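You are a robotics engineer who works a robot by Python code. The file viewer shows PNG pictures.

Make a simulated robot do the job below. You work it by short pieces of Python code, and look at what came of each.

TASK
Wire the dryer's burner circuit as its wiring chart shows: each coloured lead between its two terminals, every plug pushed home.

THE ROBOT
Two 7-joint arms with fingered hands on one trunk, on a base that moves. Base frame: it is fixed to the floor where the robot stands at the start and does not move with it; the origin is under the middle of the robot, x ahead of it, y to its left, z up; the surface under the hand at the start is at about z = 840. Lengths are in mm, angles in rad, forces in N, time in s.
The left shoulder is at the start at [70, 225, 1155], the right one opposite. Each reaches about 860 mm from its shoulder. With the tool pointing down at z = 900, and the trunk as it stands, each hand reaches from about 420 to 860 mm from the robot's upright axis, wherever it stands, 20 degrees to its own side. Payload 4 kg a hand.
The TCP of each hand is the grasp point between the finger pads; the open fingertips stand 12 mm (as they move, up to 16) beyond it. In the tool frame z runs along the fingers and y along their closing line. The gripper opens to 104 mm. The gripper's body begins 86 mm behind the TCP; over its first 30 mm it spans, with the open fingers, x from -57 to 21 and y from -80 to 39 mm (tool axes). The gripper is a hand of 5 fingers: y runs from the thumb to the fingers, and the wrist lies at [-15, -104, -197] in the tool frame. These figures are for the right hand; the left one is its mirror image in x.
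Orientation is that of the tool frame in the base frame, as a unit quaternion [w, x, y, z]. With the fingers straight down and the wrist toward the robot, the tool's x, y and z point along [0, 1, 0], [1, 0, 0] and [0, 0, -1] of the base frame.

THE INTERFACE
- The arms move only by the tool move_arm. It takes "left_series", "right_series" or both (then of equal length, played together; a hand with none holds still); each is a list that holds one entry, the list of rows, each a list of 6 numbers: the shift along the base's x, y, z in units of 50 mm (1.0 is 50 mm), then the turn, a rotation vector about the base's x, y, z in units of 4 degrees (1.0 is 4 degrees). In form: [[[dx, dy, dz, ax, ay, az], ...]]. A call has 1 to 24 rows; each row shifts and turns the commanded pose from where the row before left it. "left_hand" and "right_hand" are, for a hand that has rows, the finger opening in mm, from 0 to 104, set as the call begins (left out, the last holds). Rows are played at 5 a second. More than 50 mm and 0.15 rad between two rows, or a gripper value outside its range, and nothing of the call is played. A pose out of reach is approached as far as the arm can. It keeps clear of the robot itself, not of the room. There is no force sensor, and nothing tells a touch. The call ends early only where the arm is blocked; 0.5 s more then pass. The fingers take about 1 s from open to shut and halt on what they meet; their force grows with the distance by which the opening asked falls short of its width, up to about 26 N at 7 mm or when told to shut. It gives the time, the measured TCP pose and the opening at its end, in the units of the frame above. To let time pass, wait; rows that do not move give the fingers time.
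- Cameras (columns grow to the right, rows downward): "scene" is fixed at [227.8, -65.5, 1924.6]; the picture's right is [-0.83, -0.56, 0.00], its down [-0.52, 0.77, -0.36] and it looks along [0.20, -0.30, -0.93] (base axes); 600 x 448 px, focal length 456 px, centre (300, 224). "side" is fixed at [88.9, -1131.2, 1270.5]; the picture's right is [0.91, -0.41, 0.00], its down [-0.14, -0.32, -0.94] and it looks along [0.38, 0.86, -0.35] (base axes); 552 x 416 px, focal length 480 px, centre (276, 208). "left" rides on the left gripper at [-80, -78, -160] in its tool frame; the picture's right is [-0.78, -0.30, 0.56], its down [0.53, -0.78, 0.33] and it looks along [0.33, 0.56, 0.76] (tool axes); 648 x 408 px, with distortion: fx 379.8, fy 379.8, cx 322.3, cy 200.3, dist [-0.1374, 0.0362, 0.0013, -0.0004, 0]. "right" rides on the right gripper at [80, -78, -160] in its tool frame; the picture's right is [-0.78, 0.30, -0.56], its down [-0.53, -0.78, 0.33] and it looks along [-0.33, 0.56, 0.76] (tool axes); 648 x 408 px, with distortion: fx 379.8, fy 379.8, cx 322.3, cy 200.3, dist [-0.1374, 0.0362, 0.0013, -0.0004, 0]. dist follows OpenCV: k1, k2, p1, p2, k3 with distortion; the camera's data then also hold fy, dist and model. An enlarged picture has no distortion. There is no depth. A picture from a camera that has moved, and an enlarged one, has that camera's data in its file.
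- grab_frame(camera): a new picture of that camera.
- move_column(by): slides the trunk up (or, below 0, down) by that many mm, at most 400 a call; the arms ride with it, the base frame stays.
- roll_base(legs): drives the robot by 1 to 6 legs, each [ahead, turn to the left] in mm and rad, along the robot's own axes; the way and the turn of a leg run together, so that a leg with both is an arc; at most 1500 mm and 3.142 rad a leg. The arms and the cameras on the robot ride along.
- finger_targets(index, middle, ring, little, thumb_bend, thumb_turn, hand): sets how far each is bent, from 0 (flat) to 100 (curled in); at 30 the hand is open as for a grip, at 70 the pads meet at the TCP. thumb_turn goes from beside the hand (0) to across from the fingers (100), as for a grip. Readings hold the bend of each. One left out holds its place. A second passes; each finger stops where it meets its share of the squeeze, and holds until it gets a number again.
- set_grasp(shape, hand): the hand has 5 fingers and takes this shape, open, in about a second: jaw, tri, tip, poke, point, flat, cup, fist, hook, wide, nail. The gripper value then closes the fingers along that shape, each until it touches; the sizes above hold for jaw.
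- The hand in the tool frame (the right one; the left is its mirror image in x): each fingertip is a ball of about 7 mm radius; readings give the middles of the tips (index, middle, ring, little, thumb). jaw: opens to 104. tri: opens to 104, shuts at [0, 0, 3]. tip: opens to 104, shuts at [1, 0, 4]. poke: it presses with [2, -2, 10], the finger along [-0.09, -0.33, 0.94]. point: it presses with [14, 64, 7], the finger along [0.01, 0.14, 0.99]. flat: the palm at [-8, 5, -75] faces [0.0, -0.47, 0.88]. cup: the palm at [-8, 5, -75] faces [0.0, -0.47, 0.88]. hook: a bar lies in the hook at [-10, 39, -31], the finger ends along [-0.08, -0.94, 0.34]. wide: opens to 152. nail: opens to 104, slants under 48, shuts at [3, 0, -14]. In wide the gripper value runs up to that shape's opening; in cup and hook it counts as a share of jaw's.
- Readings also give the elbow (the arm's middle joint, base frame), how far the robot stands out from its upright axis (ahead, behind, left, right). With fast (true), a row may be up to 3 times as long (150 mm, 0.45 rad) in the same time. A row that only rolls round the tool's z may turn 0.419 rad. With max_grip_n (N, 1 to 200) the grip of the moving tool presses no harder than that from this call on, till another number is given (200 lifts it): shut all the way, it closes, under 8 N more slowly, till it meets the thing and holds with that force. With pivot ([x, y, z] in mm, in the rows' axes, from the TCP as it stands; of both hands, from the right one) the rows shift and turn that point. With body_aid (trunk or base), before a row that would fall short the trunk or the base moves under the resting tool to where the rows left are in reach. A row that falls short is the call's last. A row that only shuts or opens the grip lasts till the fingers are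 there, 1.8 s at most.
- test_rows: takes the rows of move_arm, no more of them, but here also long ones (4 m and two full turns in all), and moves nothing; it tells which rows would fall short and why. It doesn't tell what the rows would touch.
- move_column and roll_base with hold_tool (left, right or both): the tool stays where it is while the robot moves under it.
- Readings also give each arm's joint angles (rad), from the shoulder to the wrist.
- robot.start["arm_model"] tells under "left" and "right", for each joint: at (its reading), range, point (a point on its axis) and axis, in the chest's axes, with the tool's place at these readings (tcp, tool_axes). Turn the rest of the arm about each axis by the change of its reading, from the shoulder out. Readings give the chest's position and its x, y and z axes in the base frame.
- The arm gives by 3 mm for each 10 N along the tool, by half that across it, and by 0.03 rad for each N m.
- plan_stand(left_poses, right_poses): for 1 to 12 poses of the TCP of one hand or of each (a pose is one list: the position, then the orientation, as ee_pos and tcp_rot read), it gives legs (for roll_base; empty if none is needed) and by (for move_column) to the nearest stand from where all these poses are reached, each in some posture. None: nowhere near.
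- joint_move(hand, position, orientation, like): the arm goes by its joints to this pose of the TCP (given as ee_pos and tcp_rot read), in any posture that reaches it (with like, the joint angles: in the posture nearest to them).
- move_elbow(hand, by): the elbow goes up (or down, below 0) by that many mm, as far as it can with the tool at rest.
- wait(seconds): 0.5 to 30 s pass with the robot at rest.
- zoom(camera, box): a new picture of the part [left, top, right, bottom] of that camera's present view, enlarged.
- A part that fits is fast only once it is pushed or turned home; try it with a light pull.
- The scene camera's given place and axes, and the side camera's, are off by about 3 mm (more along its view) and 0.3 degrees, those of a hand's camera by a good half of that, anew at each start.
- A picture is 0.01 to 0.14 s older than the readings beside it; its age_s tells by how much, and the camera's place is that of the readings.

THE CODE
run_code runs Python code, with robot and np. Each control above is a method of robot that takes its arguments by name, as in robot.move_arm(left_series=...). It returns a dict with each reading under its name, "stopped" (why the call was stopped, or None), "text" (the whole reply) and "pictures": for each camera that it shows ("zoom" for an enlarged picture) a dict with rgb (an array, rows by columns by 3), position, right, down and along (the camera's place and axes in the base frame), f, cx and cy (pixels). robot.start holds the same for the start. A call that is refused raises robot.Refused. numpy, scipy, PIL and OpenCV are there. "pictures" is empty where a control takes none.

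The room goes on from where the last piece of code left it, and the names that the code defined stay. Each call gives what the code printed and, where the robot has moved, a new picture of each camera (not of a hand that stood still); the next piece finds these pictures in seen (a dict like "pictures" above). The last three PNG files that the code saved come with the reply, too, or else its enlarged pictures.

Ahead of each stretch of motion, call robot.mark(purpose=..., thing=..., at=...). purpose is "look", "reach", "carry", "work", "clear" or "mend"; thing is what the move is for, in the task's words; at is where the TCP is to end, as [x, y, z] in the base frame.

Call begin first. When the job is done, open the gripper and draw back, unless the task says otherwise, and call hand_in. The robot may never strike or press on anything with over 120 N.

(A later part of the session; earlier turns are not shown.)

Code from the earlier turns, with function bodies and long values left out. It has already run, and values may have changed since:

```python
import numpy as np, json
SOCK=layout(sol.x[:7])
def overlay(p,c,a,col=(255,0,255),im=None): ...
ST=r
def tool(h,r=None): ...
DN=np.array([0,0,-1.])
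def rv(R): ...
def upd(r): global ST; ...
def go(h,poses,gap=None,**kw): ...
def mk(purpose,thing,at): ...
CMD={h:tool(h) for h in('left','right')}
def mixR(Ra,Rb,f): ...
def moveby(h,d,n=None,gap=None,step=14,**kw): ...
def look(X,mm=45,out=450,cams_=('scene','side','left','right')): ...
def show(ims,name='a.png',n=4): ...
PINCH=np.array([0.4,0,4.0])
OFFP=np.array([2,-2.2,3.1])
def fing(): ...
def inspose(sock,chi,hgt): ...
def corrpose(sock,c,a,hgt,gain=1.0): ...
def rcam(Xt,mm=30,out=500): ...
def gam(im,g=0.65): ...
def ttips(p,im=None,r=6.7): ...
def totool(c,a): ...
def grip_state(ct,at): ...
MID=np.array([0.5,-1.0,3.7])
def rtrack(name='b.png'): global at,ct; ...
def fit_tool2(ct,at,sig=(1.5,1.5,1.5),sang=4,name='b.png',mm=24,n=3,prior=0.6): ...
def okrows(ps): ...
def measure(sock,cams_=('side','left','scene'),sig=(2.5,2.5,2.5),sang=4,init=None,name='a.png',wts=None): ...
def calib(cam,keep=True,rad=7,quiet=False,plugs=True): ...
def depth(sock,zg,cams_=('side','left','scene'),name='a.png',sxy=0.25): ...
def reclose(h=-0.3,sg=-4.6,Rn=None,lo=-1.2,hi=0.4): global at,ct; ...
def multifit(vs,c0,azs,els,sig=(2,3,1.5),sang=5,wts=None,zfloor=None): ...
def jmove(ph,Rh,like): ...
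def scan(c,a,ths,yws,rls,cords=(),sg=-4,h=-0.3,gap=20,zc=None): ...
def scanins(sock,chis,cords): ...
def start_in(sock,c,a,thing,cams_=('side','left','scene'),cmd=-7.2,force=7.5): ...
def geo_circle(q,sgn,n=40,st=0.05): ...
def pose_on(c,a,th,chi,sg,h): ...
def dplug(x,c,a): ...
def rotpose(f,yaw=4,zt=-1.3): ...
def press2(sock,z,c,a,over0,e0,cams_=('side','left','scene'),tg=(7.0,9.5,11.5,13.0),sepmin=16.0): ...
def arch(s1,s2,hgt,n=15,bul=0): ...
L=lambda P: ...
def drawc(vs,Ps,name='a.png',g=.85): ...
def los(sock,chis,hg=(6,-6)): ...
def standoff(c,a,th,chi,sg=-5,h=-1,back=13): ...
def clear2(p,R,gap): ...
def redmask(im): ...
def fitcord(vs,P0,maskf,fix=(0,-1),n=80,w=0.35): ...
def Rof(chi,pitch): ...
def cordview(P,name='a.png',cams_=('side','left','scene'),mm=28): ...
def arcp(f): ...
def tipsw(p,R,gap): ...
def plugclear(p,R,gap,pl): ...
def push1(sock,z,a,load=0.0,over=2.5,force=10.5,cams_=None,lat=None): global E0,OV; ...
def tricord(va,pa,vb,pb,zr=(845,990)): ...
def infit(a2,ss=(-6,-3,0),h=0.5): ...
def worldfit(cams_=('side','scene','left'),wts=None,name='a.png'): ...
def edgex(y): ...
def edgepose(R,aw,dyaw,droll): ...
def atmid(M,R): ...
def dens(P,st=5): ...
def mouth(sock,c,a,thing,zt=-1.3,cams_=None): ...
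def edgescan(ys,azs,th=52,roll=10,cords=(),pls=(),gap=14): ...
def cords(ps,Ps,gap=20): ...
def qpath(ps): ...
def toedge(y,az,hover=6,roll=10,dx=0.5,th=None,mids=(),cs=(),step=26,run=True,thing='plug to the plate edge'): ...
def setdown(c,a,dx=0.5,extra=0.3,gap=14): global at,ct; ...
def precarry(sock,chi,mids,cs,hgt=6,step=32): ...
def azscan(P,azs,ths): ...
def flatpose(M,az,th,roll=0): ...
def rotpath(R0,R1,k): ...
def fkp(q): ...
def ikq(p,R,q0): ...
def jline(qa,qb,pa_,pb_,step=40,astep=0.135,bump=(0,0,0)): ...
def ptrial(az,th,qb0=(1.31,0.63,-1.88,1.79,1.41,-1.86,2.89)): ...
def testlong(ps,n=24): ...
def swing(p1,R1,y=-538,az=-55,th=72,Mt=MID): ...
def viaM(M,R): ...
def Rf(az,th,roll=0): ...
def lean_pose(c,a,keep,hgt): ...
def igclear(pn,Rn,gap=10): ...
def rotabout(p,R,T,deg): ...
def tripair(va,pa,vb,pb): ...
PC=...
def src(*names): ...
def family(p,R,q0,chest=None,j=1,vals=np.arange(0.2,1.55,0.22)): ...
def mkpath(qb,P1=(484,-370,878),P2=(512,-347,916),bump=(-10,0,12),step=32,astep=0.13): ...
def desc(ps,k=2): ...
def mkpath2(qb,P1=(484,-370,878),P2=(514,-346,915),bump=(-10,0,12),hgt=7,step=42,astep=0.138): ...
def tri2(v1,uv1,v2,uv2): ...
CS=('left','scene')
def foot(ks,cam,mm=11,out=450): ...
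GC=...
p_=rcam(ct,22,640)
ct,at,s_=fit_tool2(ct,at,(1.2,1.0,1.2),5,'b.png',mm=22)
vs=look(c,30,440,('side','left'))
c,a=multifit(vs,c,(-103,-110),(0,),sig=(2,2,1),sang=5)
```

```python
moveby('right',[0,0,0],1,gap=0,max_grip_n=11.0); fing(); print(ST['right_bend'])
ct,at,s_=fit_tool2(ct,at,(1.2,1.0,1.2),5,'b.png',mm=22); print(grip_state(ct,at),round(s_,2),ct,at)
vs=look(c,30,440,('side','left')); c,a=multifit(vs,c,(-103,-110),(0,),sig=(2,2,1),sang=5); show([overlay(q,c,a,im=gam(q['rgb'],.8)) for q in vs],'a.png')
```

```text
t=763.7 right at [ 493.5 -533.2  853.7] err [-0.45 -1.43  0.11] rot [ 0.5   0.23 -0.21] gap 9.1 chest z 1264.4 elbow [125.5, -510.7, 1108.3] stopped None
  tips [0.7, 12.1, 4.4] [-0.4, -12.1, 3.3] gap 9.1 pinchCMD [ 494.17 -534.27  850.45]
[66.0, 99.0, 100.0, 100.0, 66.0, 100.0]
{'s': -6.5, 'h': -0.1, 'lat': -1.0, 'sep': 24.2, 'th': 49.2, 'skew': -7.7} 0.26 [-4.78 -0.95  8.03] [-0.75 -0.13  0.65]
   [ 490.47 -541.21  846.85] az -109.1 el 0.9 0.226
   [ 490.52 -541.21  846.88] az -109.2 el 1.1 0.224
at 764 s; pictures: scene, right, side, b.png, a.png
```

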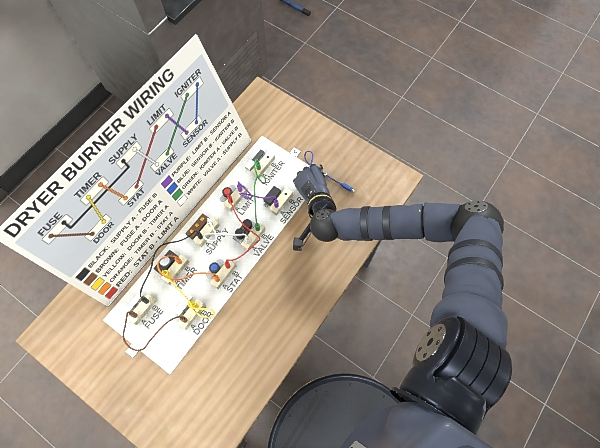

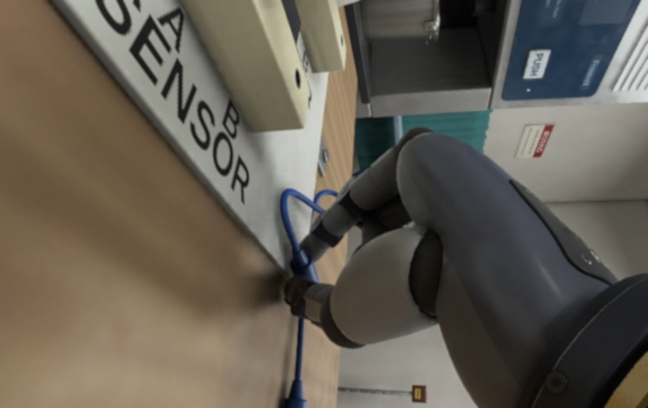

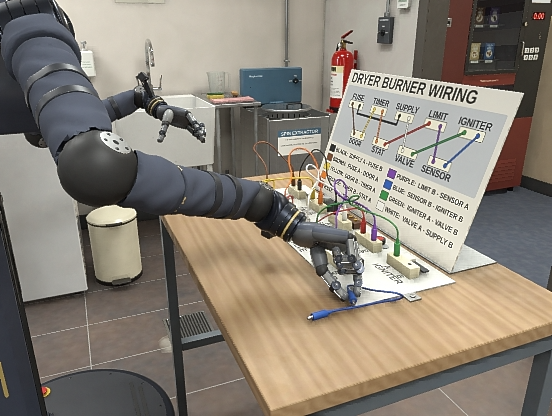

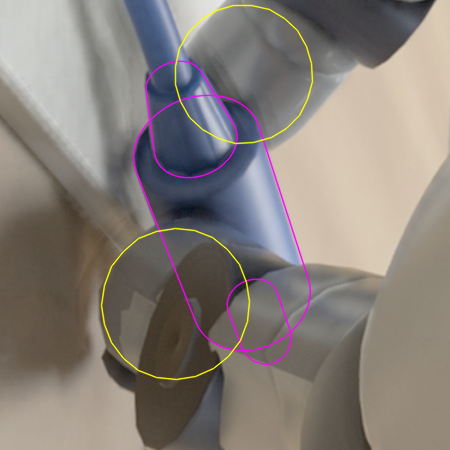

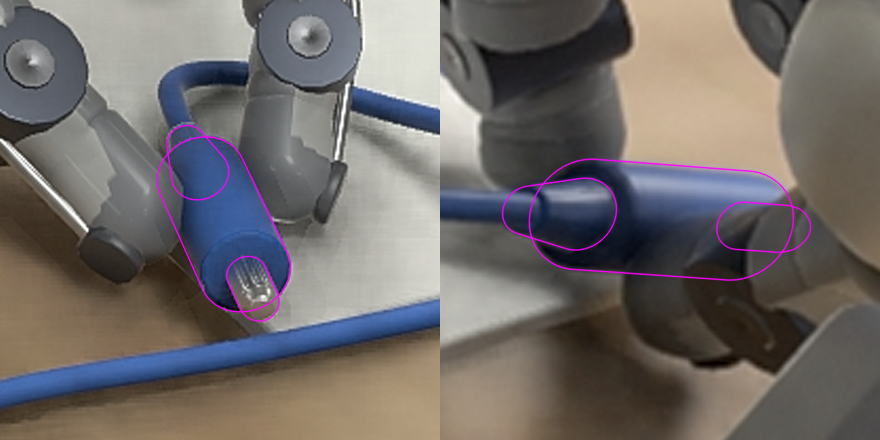

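```python
moveby('right',[0,0,0],1,gap=0,max_grip_n=14.0); fing(); print(ST['right_bend'])
ct,at,s_=fit_tool2(ct,at,(1.2,1.0,1.2),5,'b.png',mm=22); print(grip_state(ct,at),round(s_,2),ct,at)
vs=look(c,30,440,('side','left')); c,a=multifit(vs,c,(-103,-110),(0,),sig=(2,2,1),sang=5); show([overlay(q,c,a,im=gam(q['rgb'],.8)) for q in vs],'a.png')
INH=(ct,at); TH=grip_state(ct,at)['th']; sock='SENSOR B'; SKIP=[sock]
scanins(sock,(10,25,36,50,65,80,95),[PC,GC]); los(sock,(25,36,50,65,80,95))
```

```text
t=764.6 right at [ 493.5 -533.2  853.6] err [-0.45 -1.43  0.01] rot [ 0.5   0.23 -0.21] gap 10.1 chest z 1264.4 elbow [125.5, -510.7, 1108.3] stopped None
  tips [0.9, 12.0, 3.9] [-0.3, -11.5, 2.1] gap 10.1 pinchCMD [ 494.17 -534.27  850.45]
[67.0, 100.0, 100.0, 100.0, 66.0, 100.0]
{'s': -7.9, 'h': 0.7, 'lat': -0.5, 'sep': 23.6, 'th': 51.1, 'skew': -8.5} 0.27 [-5.36 -0.37  8.55] [-0.77 -0.15  0.62]
   [ 490.57 -541.56  847.13] az -108.4 el 1.8 0.231
   [ 490.64 -541.48  847.09] az -108.4 el 1.6 0.227
10 0.39 blk (17.8, 4) plg (6.5, 3) chart (172.0, 0) [(10.1, 3), (58.4, 3)]
25 0.49 blk (20.4, 6) plg (10.7, 3) chart (168.0, 0) [(14.1, 3), (61.9, 3)]
36 0.59 blk (19.3, 6) plg (13.8, 3) chart (165.3, 0) [(17.2, 3), (63.1, 0)]
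50 0.69 blk (18.7, 6) plg (18.2, 3) chart (159.8, 1) [(21.6, 3), (57.8, 1)]
65 0.8 blk (19.3, 6) plg (23.1, 3) chart (155.1, 1) [(26.5, 3), (50.5, 1)]
80 0.76 blk (19.8, 6) plg (27.8, 3) chart (151.1, 8) [(31.2, 3), (43.5, 1)]
95 0.56 blk (19.0, 6) plg (26.9, 0) chart (139.3, 14) [(30.4, 0), (36.7, 1)]
25 [[-2, -11], [15, 4], [-9, -6]] 0.49
36 [[-10, -10], [16, 5], [-10, -7]] 0.59
50 [[-10, -15], [17, 7], [-7, -6]] 0.69
65 [[-7, -17], [19, 9], [-3, -3]] 0.81
80 [[-11, -21], [20, 10], [0, -1]] 0.76
95 [[-30, -39], [22, 12], [3, 1]] 0.56
at 765 s; pictures: scene, side, b.png, a.png
```

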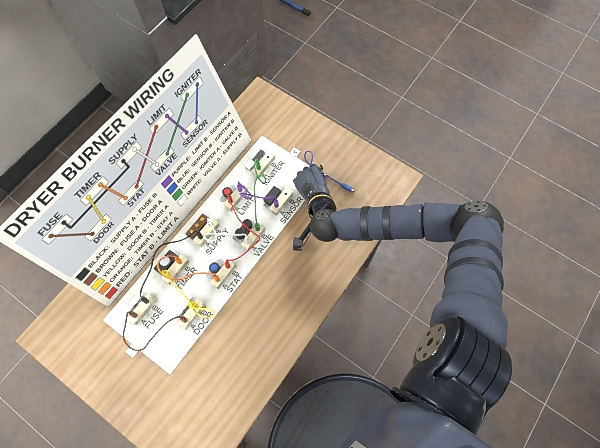

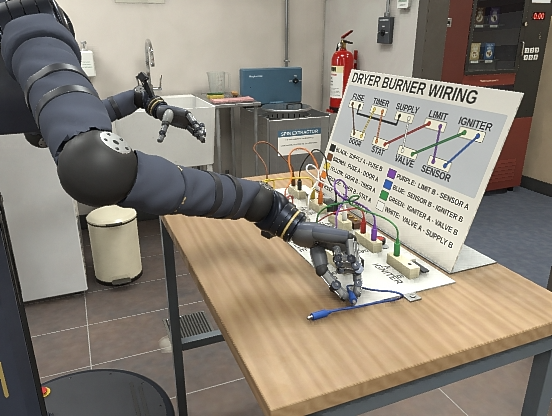

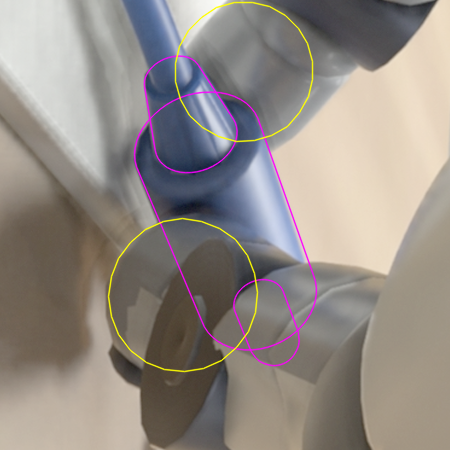

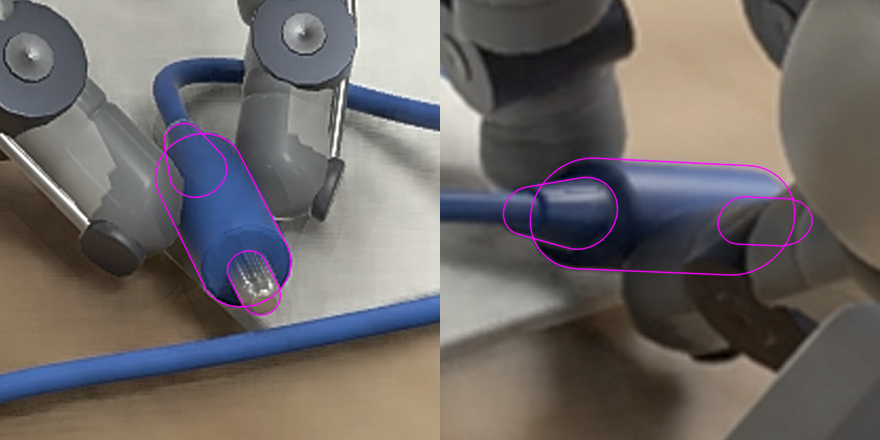

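```python
at=np.array([-np.sin(np.radians(50)),-0.145,np.cos(np.radians(50))]); at/=np.linalg.norm(at); INH=(ct,at); TH=50.
mids=[((495,-533,866),0.03),((500,-520,895),0.4),((518,-480,918),0.88)]
ps=precarry(sock,62,mids,[PC,GC],step=26); print(testlong(ps)[:100]); print(qpath(ps)[::3].round(2)); print([np.round(p+R@PINCH).tolist() for p,R in ps[:4]])
```

```text
(17, 0.7, {'table': (25.5, 4, 0), 'chart': (162.0, 1, 16), 'blocks': (40.1, 2, 0), 'plugs': (23.8, 3, 16)}) [(25.9, 16), (54.1, 16)]
[ 0.08  1.32 -0.64  1.49  0.44  0.19  1.8 ]
pin {'table': 22.5, 'chart': 180.8, 'blocks': 6.0, 'plugs': 34.0} [52, 96]
every row is in reach
right fingertips at the last pose, as now bent (base frame): [[546.0, -455.0, 
[[ 0.24  1.12 -0.75  1.75 -0.14 -1.17  0.95]
 [ 0.15  1.3  -0.63  1.81  0.12 -0.91  1.15]
 [ 0.05  1.45 -0.57  1.78  0.3  -0.55  1.39]
 [-0.06  1.49 -0.51  1.69  0.33 -0.18  1.67]
 [-0.05  1.41 -0.52  1.56  0.4   0.13  1.81]
 [ 0.07  1.33 -0.63  1.5   0.43  0.19  1.81]]
[[495.0, -533.0, 862.0], [496.0, -531.0, 871.0], [497.0, -528.0, 877.0], [498.0, -525.0, 883.0]]
at 765 s; pictures: scene, side
```

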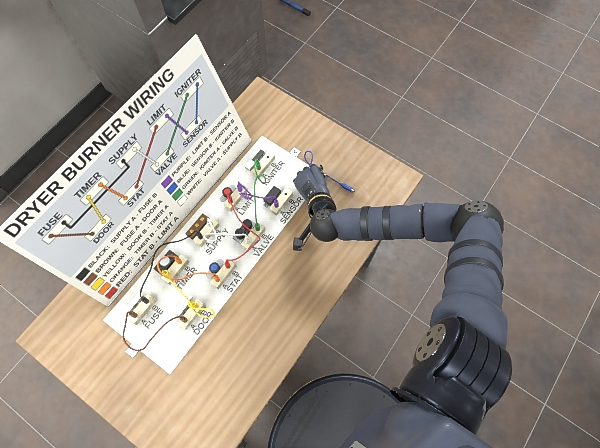

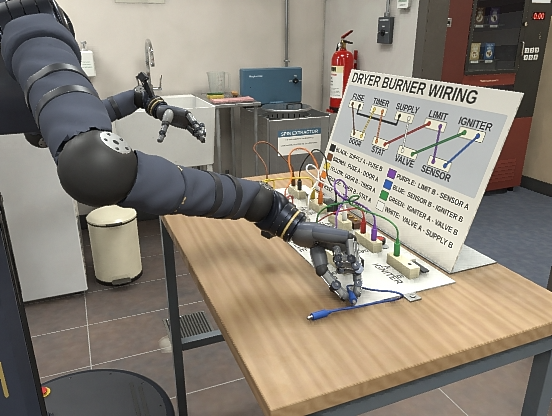

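```python
for chi in(25,32,40,85):
    pe,Re=inspose(sock,chi,0); print(chi,family(pe,Re,[0.1,0.7,-0.1,1.7,0.3,-0.7,1.5],vals=(0.7,0.9,1.1,1.25))[:,[1,4,5,6]].round(2).tolist())
ps=precarry(sock,32,mids,[PC,GC],step=26); print(testlong(ps)[:60]); print(qpath(ps)[::3].round(2))
```

```text
25 [[0.7, -0.15, -0.66, 1.95], [0.9, -0.25, -0.71, 2.28], [1.1, -0.33, -0.77, 2.59], [1.25, -0.37, -0.83, 2.83]]
32 [[0.7, 0.08, -0.53, 1.69], [0.9, -0.13, -0.53, 2.11], [1.1, -0.31, -0.58, 2.51], [1.25, -0.41, -0.64, 2.8]]
40 [[0.7, 0.49, -0.43, 1.24], [0.9, 0.17, -0.36, 1.77], [1.1, -0.24, -0.36, 2.39], [1.25, -0.49, -0.42, 2.8]]
85 [[0.7, 1.7, -1.19, -0.43], [0.9, 2.08, -0.98, -0.51], [1.1, 2.56, -0.82, -0.7]]
(17, 0.64, {'table': (25.6, 4, 0), 'chart': (172.3, 1, 16), 'blocks': (40.0, 4, 16), 'plugs': (16.8, 3, 16)}) [(18.8, 16), (65.6, 13)]
[-0.28  0.87 -0.    1.81 -0.07 -0.54  2.02]
pin {'table': 22.9, 'chart': 180.8, 'blocks': 6.0, 'plugs': 34.0} [52, 96]
every row is in reach
right fingertips at the last pose, as 
[[ 0.24  1.12 -0.75  1.75 -0.15 -1.18  0.96]
 [ 0.13  1.23 -0.61  1.83 -0.02 -1.05  1.26]
 [-0.02  1.33 -0.48  1.86  0.03 -0.88  1.65]
 [-0.22  1.34 -0.31  1.87 -0.04 -0.72  2.05]
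 [-0.35  1.11 -0.06  1.86 -0.1  -0.59  2.2 ]
 [-0.28  0.9  -0.02  1.82 -0.08 -0.54  2.06]]
at 765 s; pictures: scene, side
```

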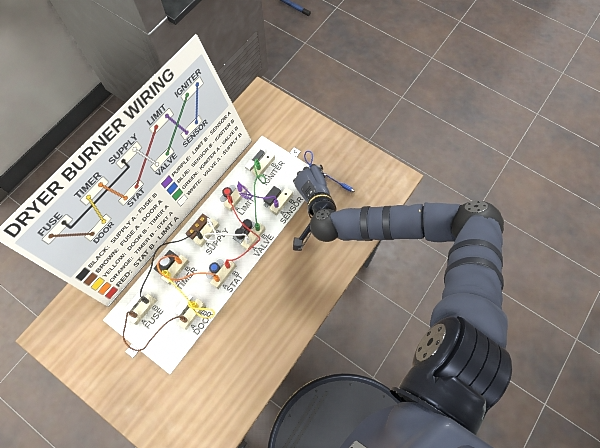

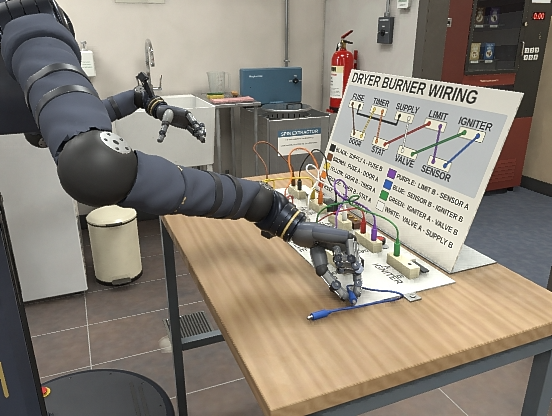

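```python
ps=precarry(sock,34,mids,[PC,GC],step=24)
if okrows(ps):
    mk('carry','blue lead, first plug to SENSOR B',ps[-1][0]); go('right',ps[:2]); PS=ps[2:]; fing()
    ct,at,s_=fit_tool2(ct,at,(1.2,1.0,1.2),5,'b.png',mm=22); print(grip_state(ct,at),round(s_,2),ct,at)
```

```text
(17, 0.65, {'table': (24.6, 4, 0), 'chart': (171.5, 1, 16), 'blocks': (39.9, 2, 0), 'plugs': (17.2, 3, 16)}) [(19.2, 16), (66.0, 13)]
[-0.28  0.9  -0.01  1.8  -0.04 -0.5   2.02]
pin {'table': 22.0, 'chart': 180.8, 'blocks': 6.0, 'plugs': 34.0} [52, 96]
t=765.8 right at [ 494.4 -529.3  872.7] err [-1.01 -0.56 -1.5 ] rot [ 0.62  0.14 -0.15] gap 8.6 chest z 1264.4 elbow [111.8, -522.1, 1126.1] stopped None
  tips [0.9, 12.0, 3.9] [-0.3, -11.5, 2.1] gap 8.6 pinchCMD [ 495.81 -530.83  870.79]
{'s': -8.0, 'h': 0.9, 'lat': -0.4, 'sep': 23.6, 'th': 51.4, 'skew': -8.5} 0.25 [-5.41 -0.32  8.73] [-0.77 -0.15  0.62]
at 766 s; pictures: scene, right, side, b.png
```

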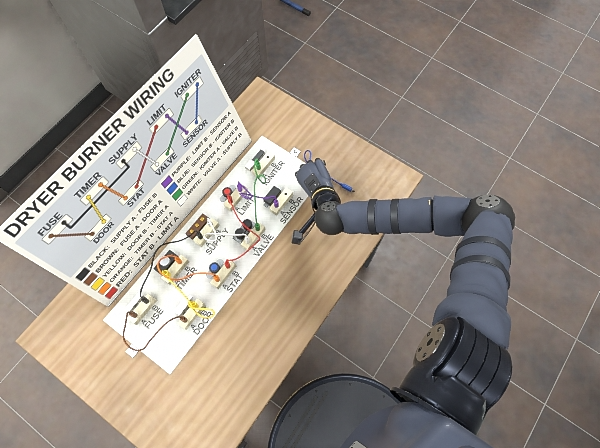

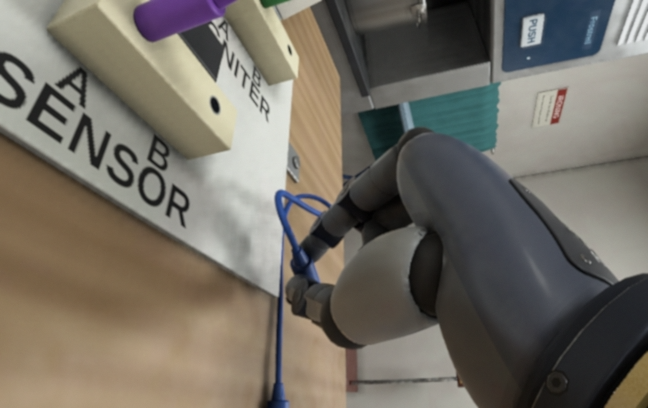

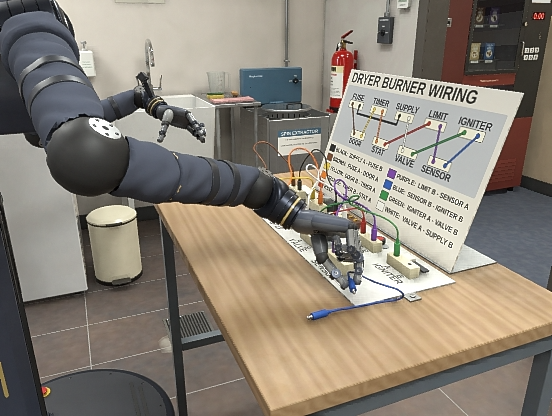

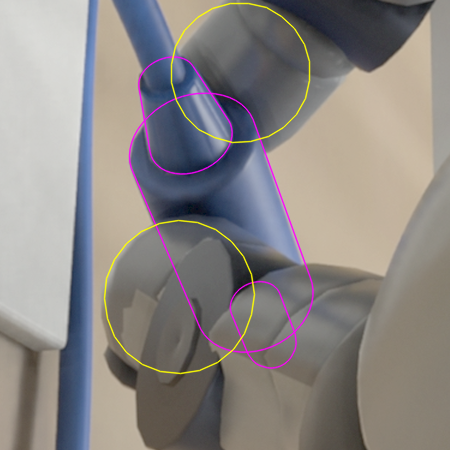

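```python
if okrows(PS):
    go('right',PS); fing(); print(np.round(ST['right_joint angles'],2))
    ct,at,s_=fit_tool2(ct,at,(1.2,1.0,1.2),6,'b.png',mm=22); print(grip_state(ct,at),round(s_,2),ct,at); INH=(ct,at)
    calib('left'); c,a=measure(sock,('left','scene'),sig=(2,2,2),sang=2)
    pm,Rm=tool('right'); aw=Rm@at; cw=pm-OFFP+Rm@ct; print('kin tip',cw+aw*22.3-SOCK[sock],np.degrees(aw[:2]))
    vs=look([520,-500,880],120,640,('side','scene','left')); show([gam(v['rgb'],.8) for v in vs],'c.png')
```

```text
t=769.1 right at [ 532.2 -450.5  903.9] err [-1.74 -0.3  -0.2 ] rot [ 0.41 -0.    0.55] gap 8.6 chest z 1263.3 elbow [53.6, -518.0, 1116.9] stopped None
  tips [0.9, 12.0, 3.9] [-0.3, -11.5, 2.1] gap 8.6 pinchCMD [ 536.88 -448.61  901.86]
[-0.23  1.13 -0.25  1.79 -0.29 -0.52  2.51]
{'s': -9.0, 'h': 1.4, 'lat': 0.1, 'sep': 23.6, 'th': 52.3, 'skew': -9.0} 0.25 [-5.93  0.13  9.77] [-0.78 -0.16  0.6 ]
calib left [-0.04  0.04  0.29  0.01  0.02 -0.  ] {'IGNITER B': 0.0, 'FUSE A*': 0.2, 'DOOR A*': 0.1, 'SUPPLY A*': 0.2, 'FUSE B*': 0.3, 'DOOR B*': 1.1, 'TIMER A*': 0.9, 'STAT A*': 0.4, 'TIMER B*': 0.4}
tip-socket [-0.37 -0.4   5.44] lean deg (tip toward x,y) [-1.75  1.62] score 0.32
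kin tip [-1.79 -0.54  4.7 ] [-2.27 -0.29]
at 769 s; pictures: scene, right, side, b.png, a.png, c.png
```

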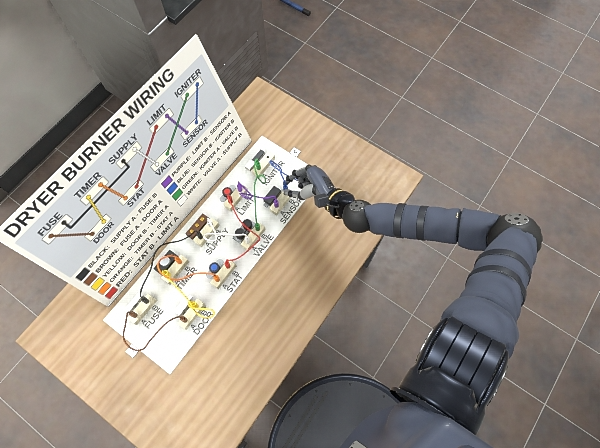

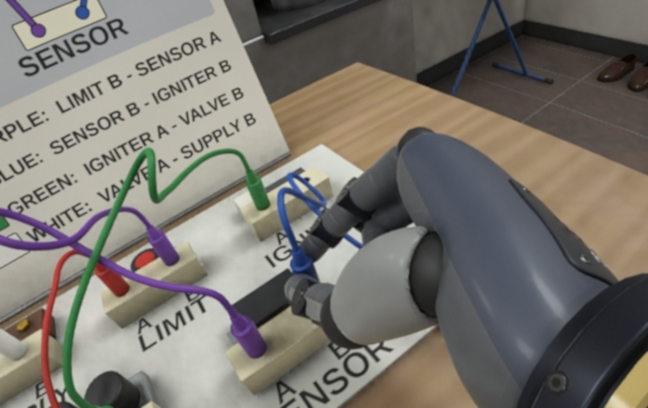

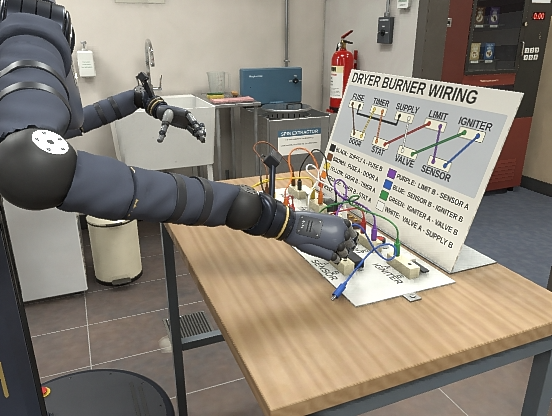

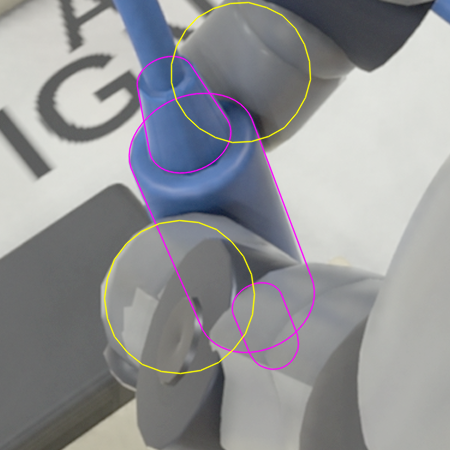

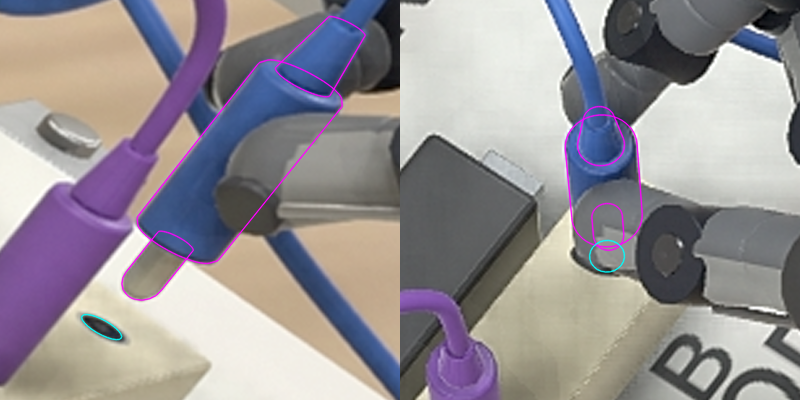

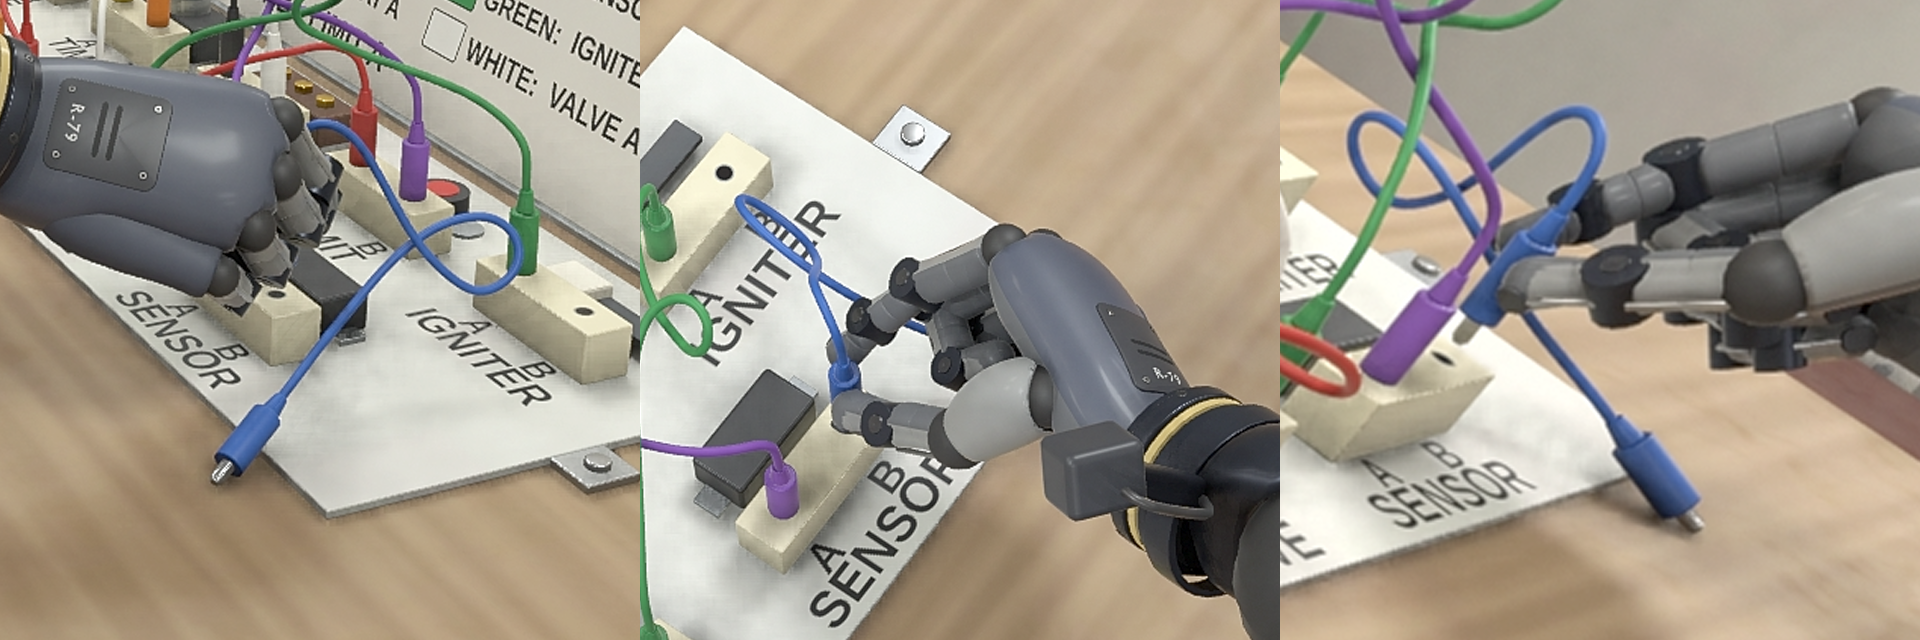

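```python
pc,Rc=corrpose(sock,c,a,1.5,0.6); p,R=CMD['right']
mk('work','blue lead into SENSOR B',pc-[0,0,11]); go('right',[((p+pc)/2+(pc-p)*[.3,.3,0],mixR(R,Rc,.7)),(pc,Rc)]); fing(); calib('left',quiet=True)
c,a=measure(sock,CS,init=(SOCK[sock]+[0,0,24.],DN),sig=(1.5,1.5,1.5),sang=2)
```

```text
t=770.2 right at [ 533.6 -448.7  897.9] err [-0.12  0.54 -2.2 ] rot [0.49 0.08 0.58] gap 8.6 chest z 1263.3 elbow [51.9, -515.4, 1109.2] stopped None
  tips [0.9, 12.0, 3.9] [-0.3, -11.5, 2.1] gap 8.6 pinchCMD [ 536.7  -447.69  897.89]
tip-socket [ 0.83 -0.09  1.19] lean deg (tip toward x,y) [-0.53 -0.05] score 0.28
at 771 s; pictures: scene, right, side, a.png
```

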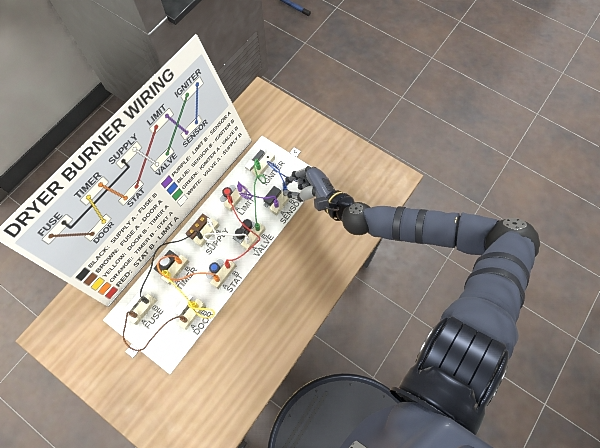

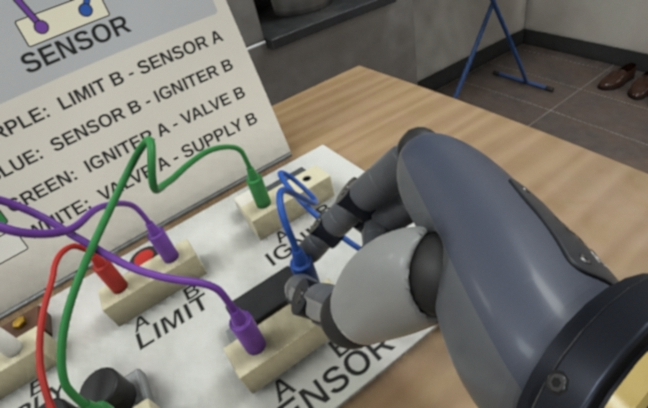

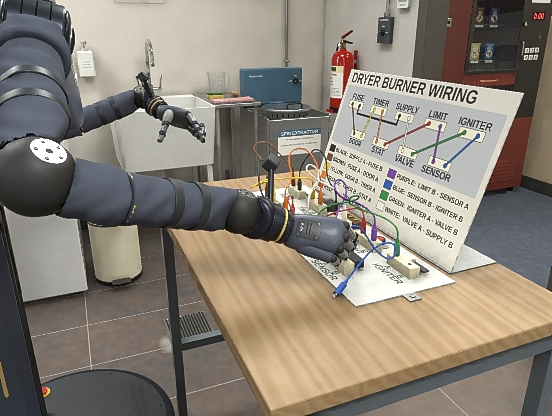

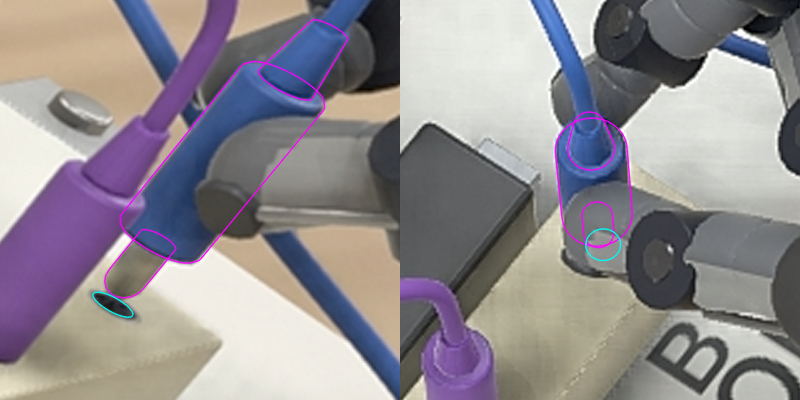

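```python
tip=c+a*22.3-SOCK[sock]; p,R=CMD['right']; d=np.r_[-tip[:2]*0.9,0]
go('right',[(p+d+[0,0,-0.5],R),(p+d+[0,0,-1.4-tip[2]],R)]); fing()
z,c,a=depth(sock,-1.3,CS,sxy=0.8); rtrack(); print(grip_state(ct,at))
```

```text
t=771.4 right at [ 532.3 -449.4  897.4] err [-0.67 -0.23 -0.12] rot [0.49 0.08 0.58] gap 8.6 chest z 1263.3 elbow [50.2, -512.2, 1108.8] stopped None
  tips [0.9, 12.0, 3.9] [-0.3, -11.5, 2.1] gap 8.6 pinchCMD [ 535.95 -447.62  895.3 ]
depth: tip-socket [-0.39  0.49 -0.14] lean [-0.85  0.42] score 0.28
  in-hand shift [ 0.18 -0.01  0.09] turn 0.8 th 51.8 score 0.22
{'s': -9.0, 'h': 1.6, 'lat': 0.1, 'sep': 23.6, 'th': 51.8, 'skew': -8.3}
at 772 s; pictures: scene, side, a.png, b.png
```

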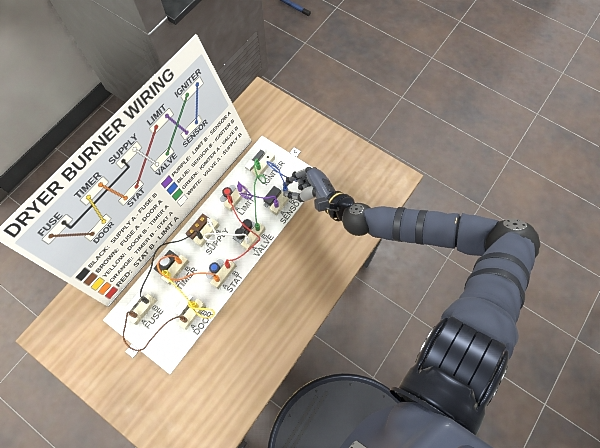

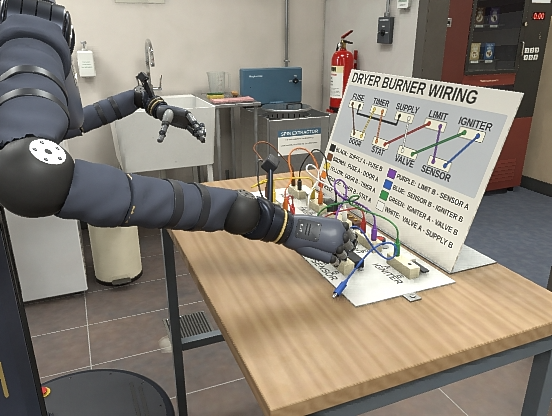

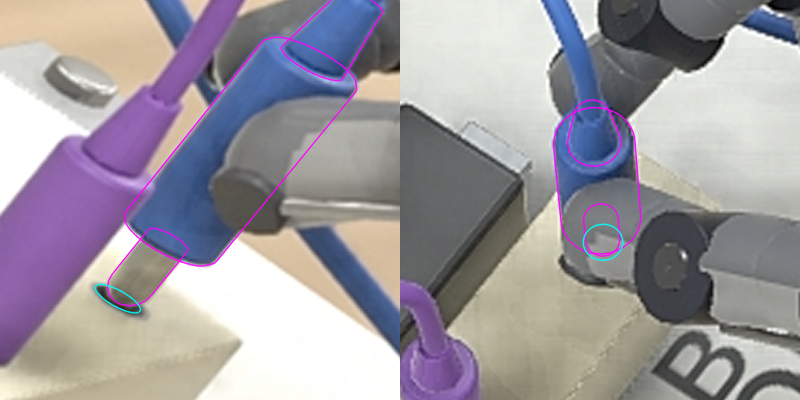

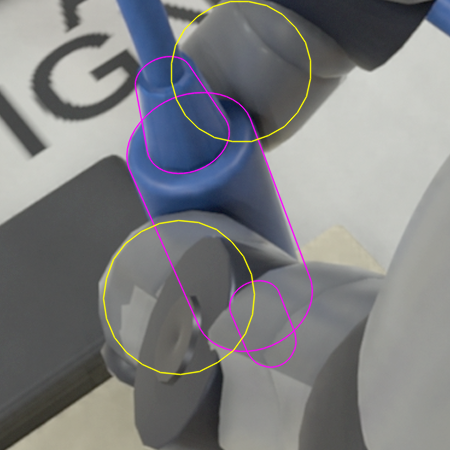

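```python
E0=-0.5; OV=1.5; st=9.55+z+OV; p,R=CMD['right']; n=4
go('right',[(p+[0,0,-st*(i+1)/n],R) for i in range(n)]); fing()
z,c,a=depth(sock,-5.0,CS); rtrack(); print(grip_state(ct,at))
```

```text
t=772.8 right at [ 532.7 -450.7  889.1] err [-0.27 -1.53  2.49] rot [ 0.43 -0.1   0.56] gap 10.3 chest z 1264.6 elbow [48.4, -507.3, 1098.6] stopped None
  tips [0.9, 12.0, 3.9] [0.8, -10.0, 1.8] gap 10.3 pinchCMD [ 535.95 -447.62  884.4 ]
depth: tip-socket [ 0.01 -0.27 -4.63] lean [-1.8  -4.64] score 0.2
  in-hand shift [ 0.5   0.71 -0.09] turn 1.5 th 53.2 score 0.09
{'s': -9.0, 'h': 1.8, 'lat': 0.5, 'sep': 22.1, 'th': 53.2, 'skew': -8.0}
at 774 s; pictures: scene, right, side, a.png, b.png
```

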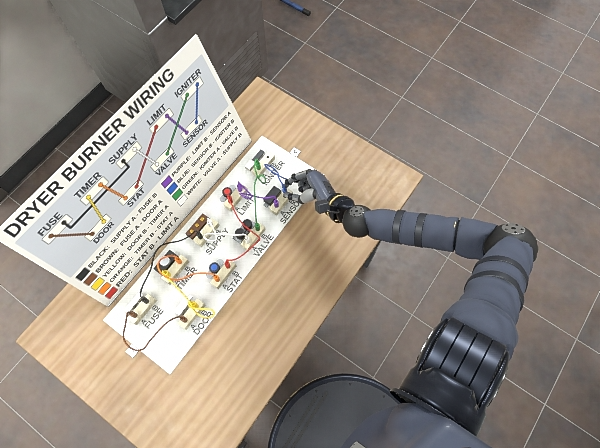

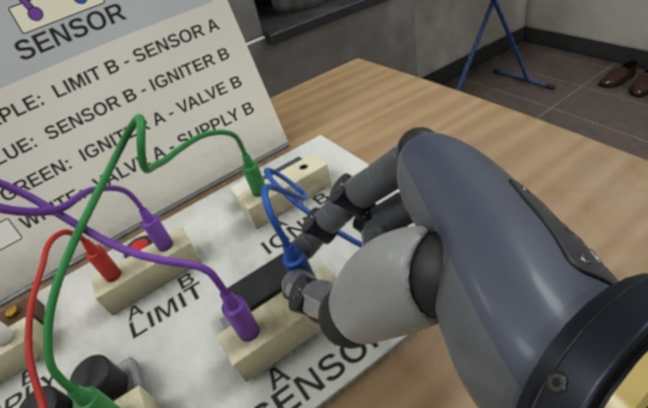

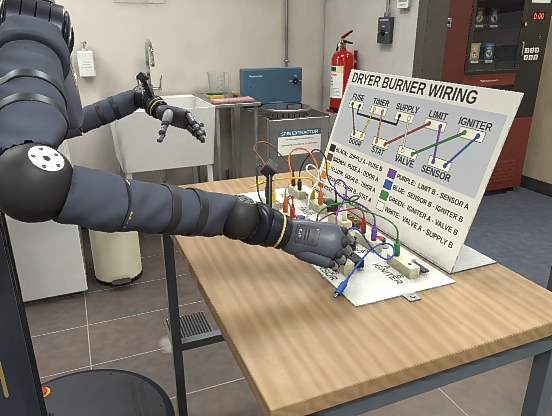

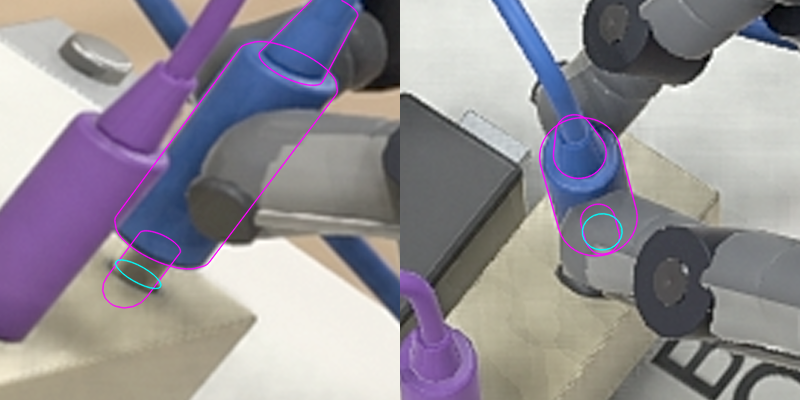

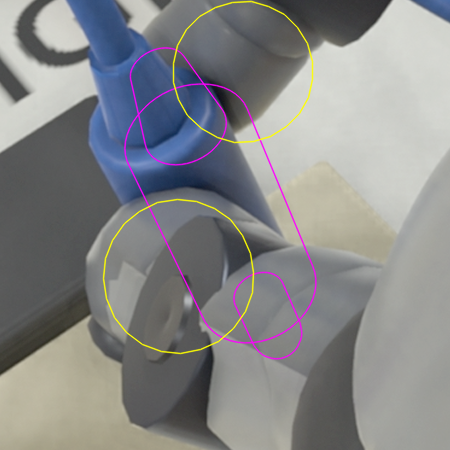

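```python
mk('work','blue lead into SENSOR B',CMD['right'][0]-[0,0,3])
moveby('right',[0,0,2.5],1,gap=19); fing(); calib('left',quiet=True)
z,c,a=depth(sock,-4.6,CS); pm,Rm=tool('right'); c0,a0=totool(c,a)
ct,at,s_=fit_tool2(c0,a0,(1.5,1.5,1.5),1.5,'b.png',mm=24); print(grip_state(c0,a0),grip_state(ct,at),round(s_,2))
```

```text
t=774.6 right at [ 532.6 -449.7  889.6] err [-0.37 -0.53  0.49] rot [0.56 0.37 0.51] gap 14.0 chest z 1264.0 elbow [48.4, -507.3, 1098.6] stopped None
  tips [5.0, 13.9, 5.1] [0.0, -14.4, 1.7] gap 14.0 pinchCMD [ 535.95 -447.62  886.9 ]
depth: tip-socket [-0.13 -0.07 -4.73] lean [-2.74 -3.42] score 0.21
{'s': -5.1, 'h': 0.6, 'lat': 1.0, 'sep': 28.9, 'th': 54.6, 'skew': -8.3} {'s': -5.4, 'h': 1.5, 'lat': -0.1, 'sep': 28.9, 'th': 54.5, 'skew': -8.3} 0.29
at 775 s; pictures: scene, right, side, a.png, b.png
```

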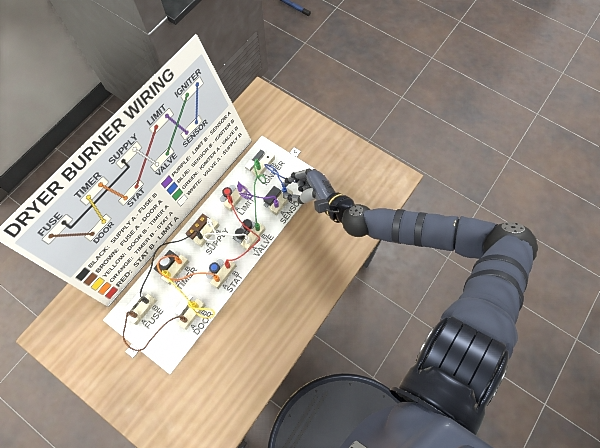

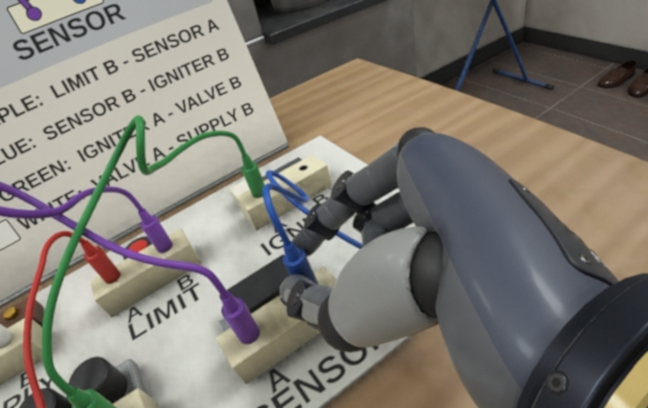

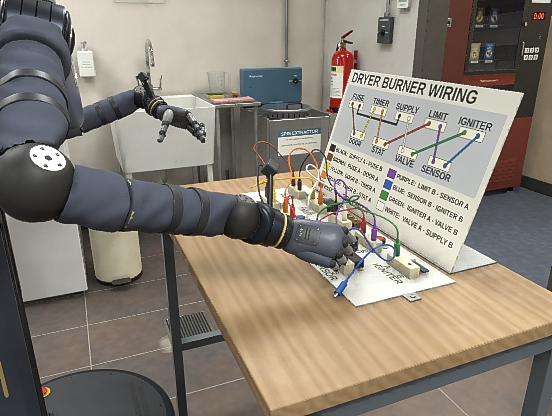

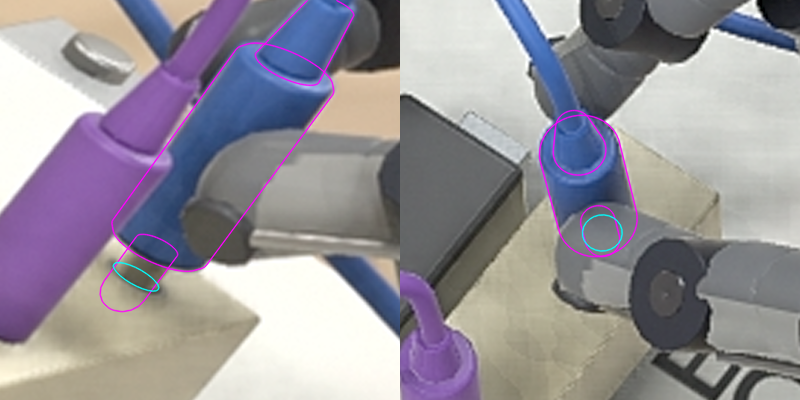

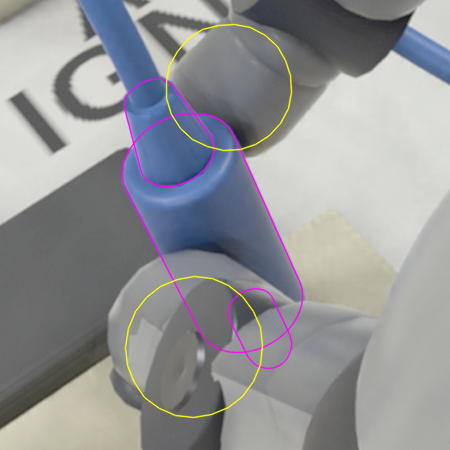

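```python
upd(robot.wait(seconds=0.5)); fing(); print(ST['right_bend'])
ct,at,s_=fit_tool2(ct,at,(1.5,1.5,1.5),1.5,'b.png',mm=24); print(grip_state(ct,at),round(s_,2),ct,at)
z,c,a=depth(sock,-4.6,CS)
```

```text
tips [2.6, 15.5, 3.5] [-0.5, -15.5, 2.9] gap 20.5 pinchCMD [ 535.95 -447.62  886.9 ]
[63.0, 96.0, 99.0, 99.0, 63.0, 100.0]
{'s': -4.4, 'h': 2.0, 'lat': -0.7, 'sep': 31.2, 'th': 54.8, 'skew': -8.7} 0.3 [-1.38 -0.57  7.4 ] [-0.81 -0.15  0.57]
depth: tip-socket [-0.27 -0.1  -4.49] lean [-2.93 -3.52] score 0.21
at 775 s; pictures: scene, right, side, b.png, a.png
```

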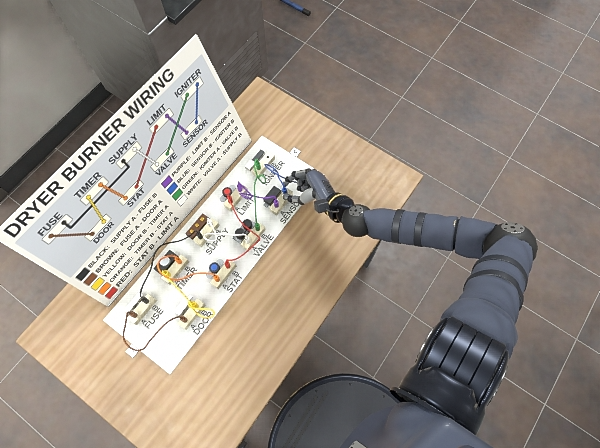

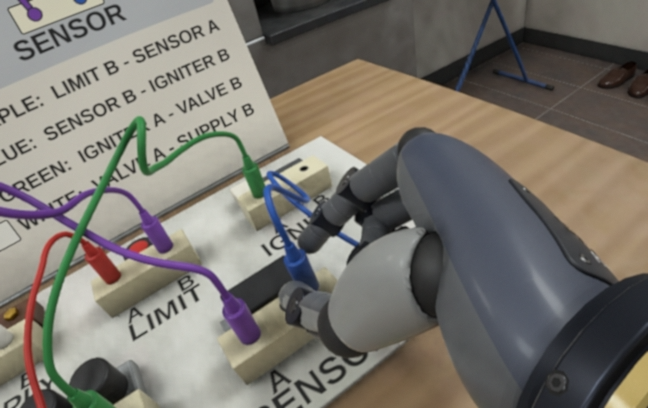

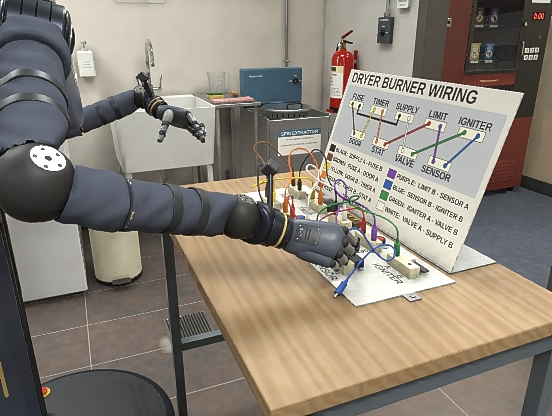

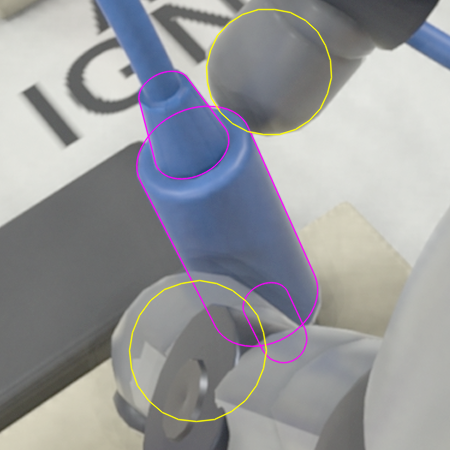

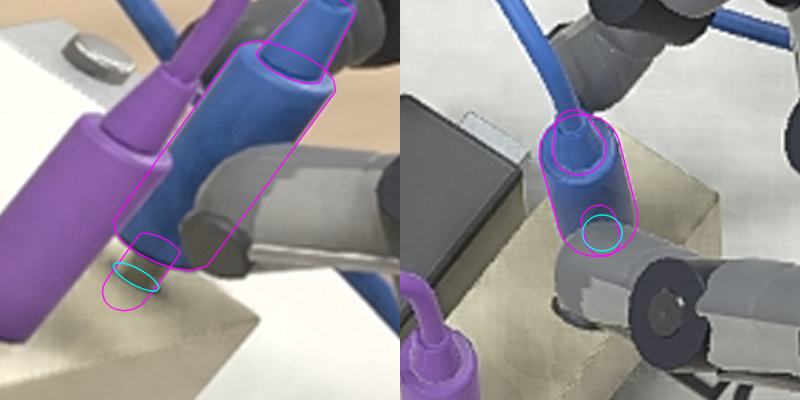

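```python
TH=47.; an=np.array([-np.sin(np.radians(47)),0,np.cos(np.radians(47))]); INH=(MID+an*5,an); _,Rn=inspose(sock,34,0)
print(np.degrees(rv(Rn@CMD['right'][1].T)))
g=reclose(h=-0.2,sg=-5,Rn=Rn,lo=-0.9,hi=0.4); print(ct,at,ST['right_bend'])
```

```text
[ 6.14  8.14 -0.23]
t=776.2 right at [ 535.6 -450.   890.7] err [-0.06 -1.04  0.26] rot [ 0.31 -0.14  0.1 ] gap 17.1 chest z 1264.0 elbow [75.0, -528.8, 1142.1] stopped None
astride {'s': -4.0, 'h': 0.1, 'lat': -2.4, 'sep': 34.5, 'th': 52.1, 'skew': 0.1} 0.3
t=777.7 right at [ 535.3 -450.2  890.7] err [-0.36 -1.24  0.26] rot [ 0.28 -0.04  0.11] gap 6.7 chest z 1264.1 elbow [75.0, -528.8, 1142.1] stopped None
  tips [1.7, 10.4, 3.4] [0.1, -12.5, 2.9] gap 6.7 pinchCMD [ 538.32 -447.17  888.  ]
closed {'s': -4.3, 'h': -0.2, 'lat': -0.7, 'sep': 23.0, 'th': 52.2, 'skew': -6.9} 0.28
[-2.59 -1.51  5.55] [-0.78 -0.12  0.61] [66.0, 98.0, 100.0, 100.0, 67.0, 100.0]
at 778 s; pictures: scene, right, side, a.png, b.png
```

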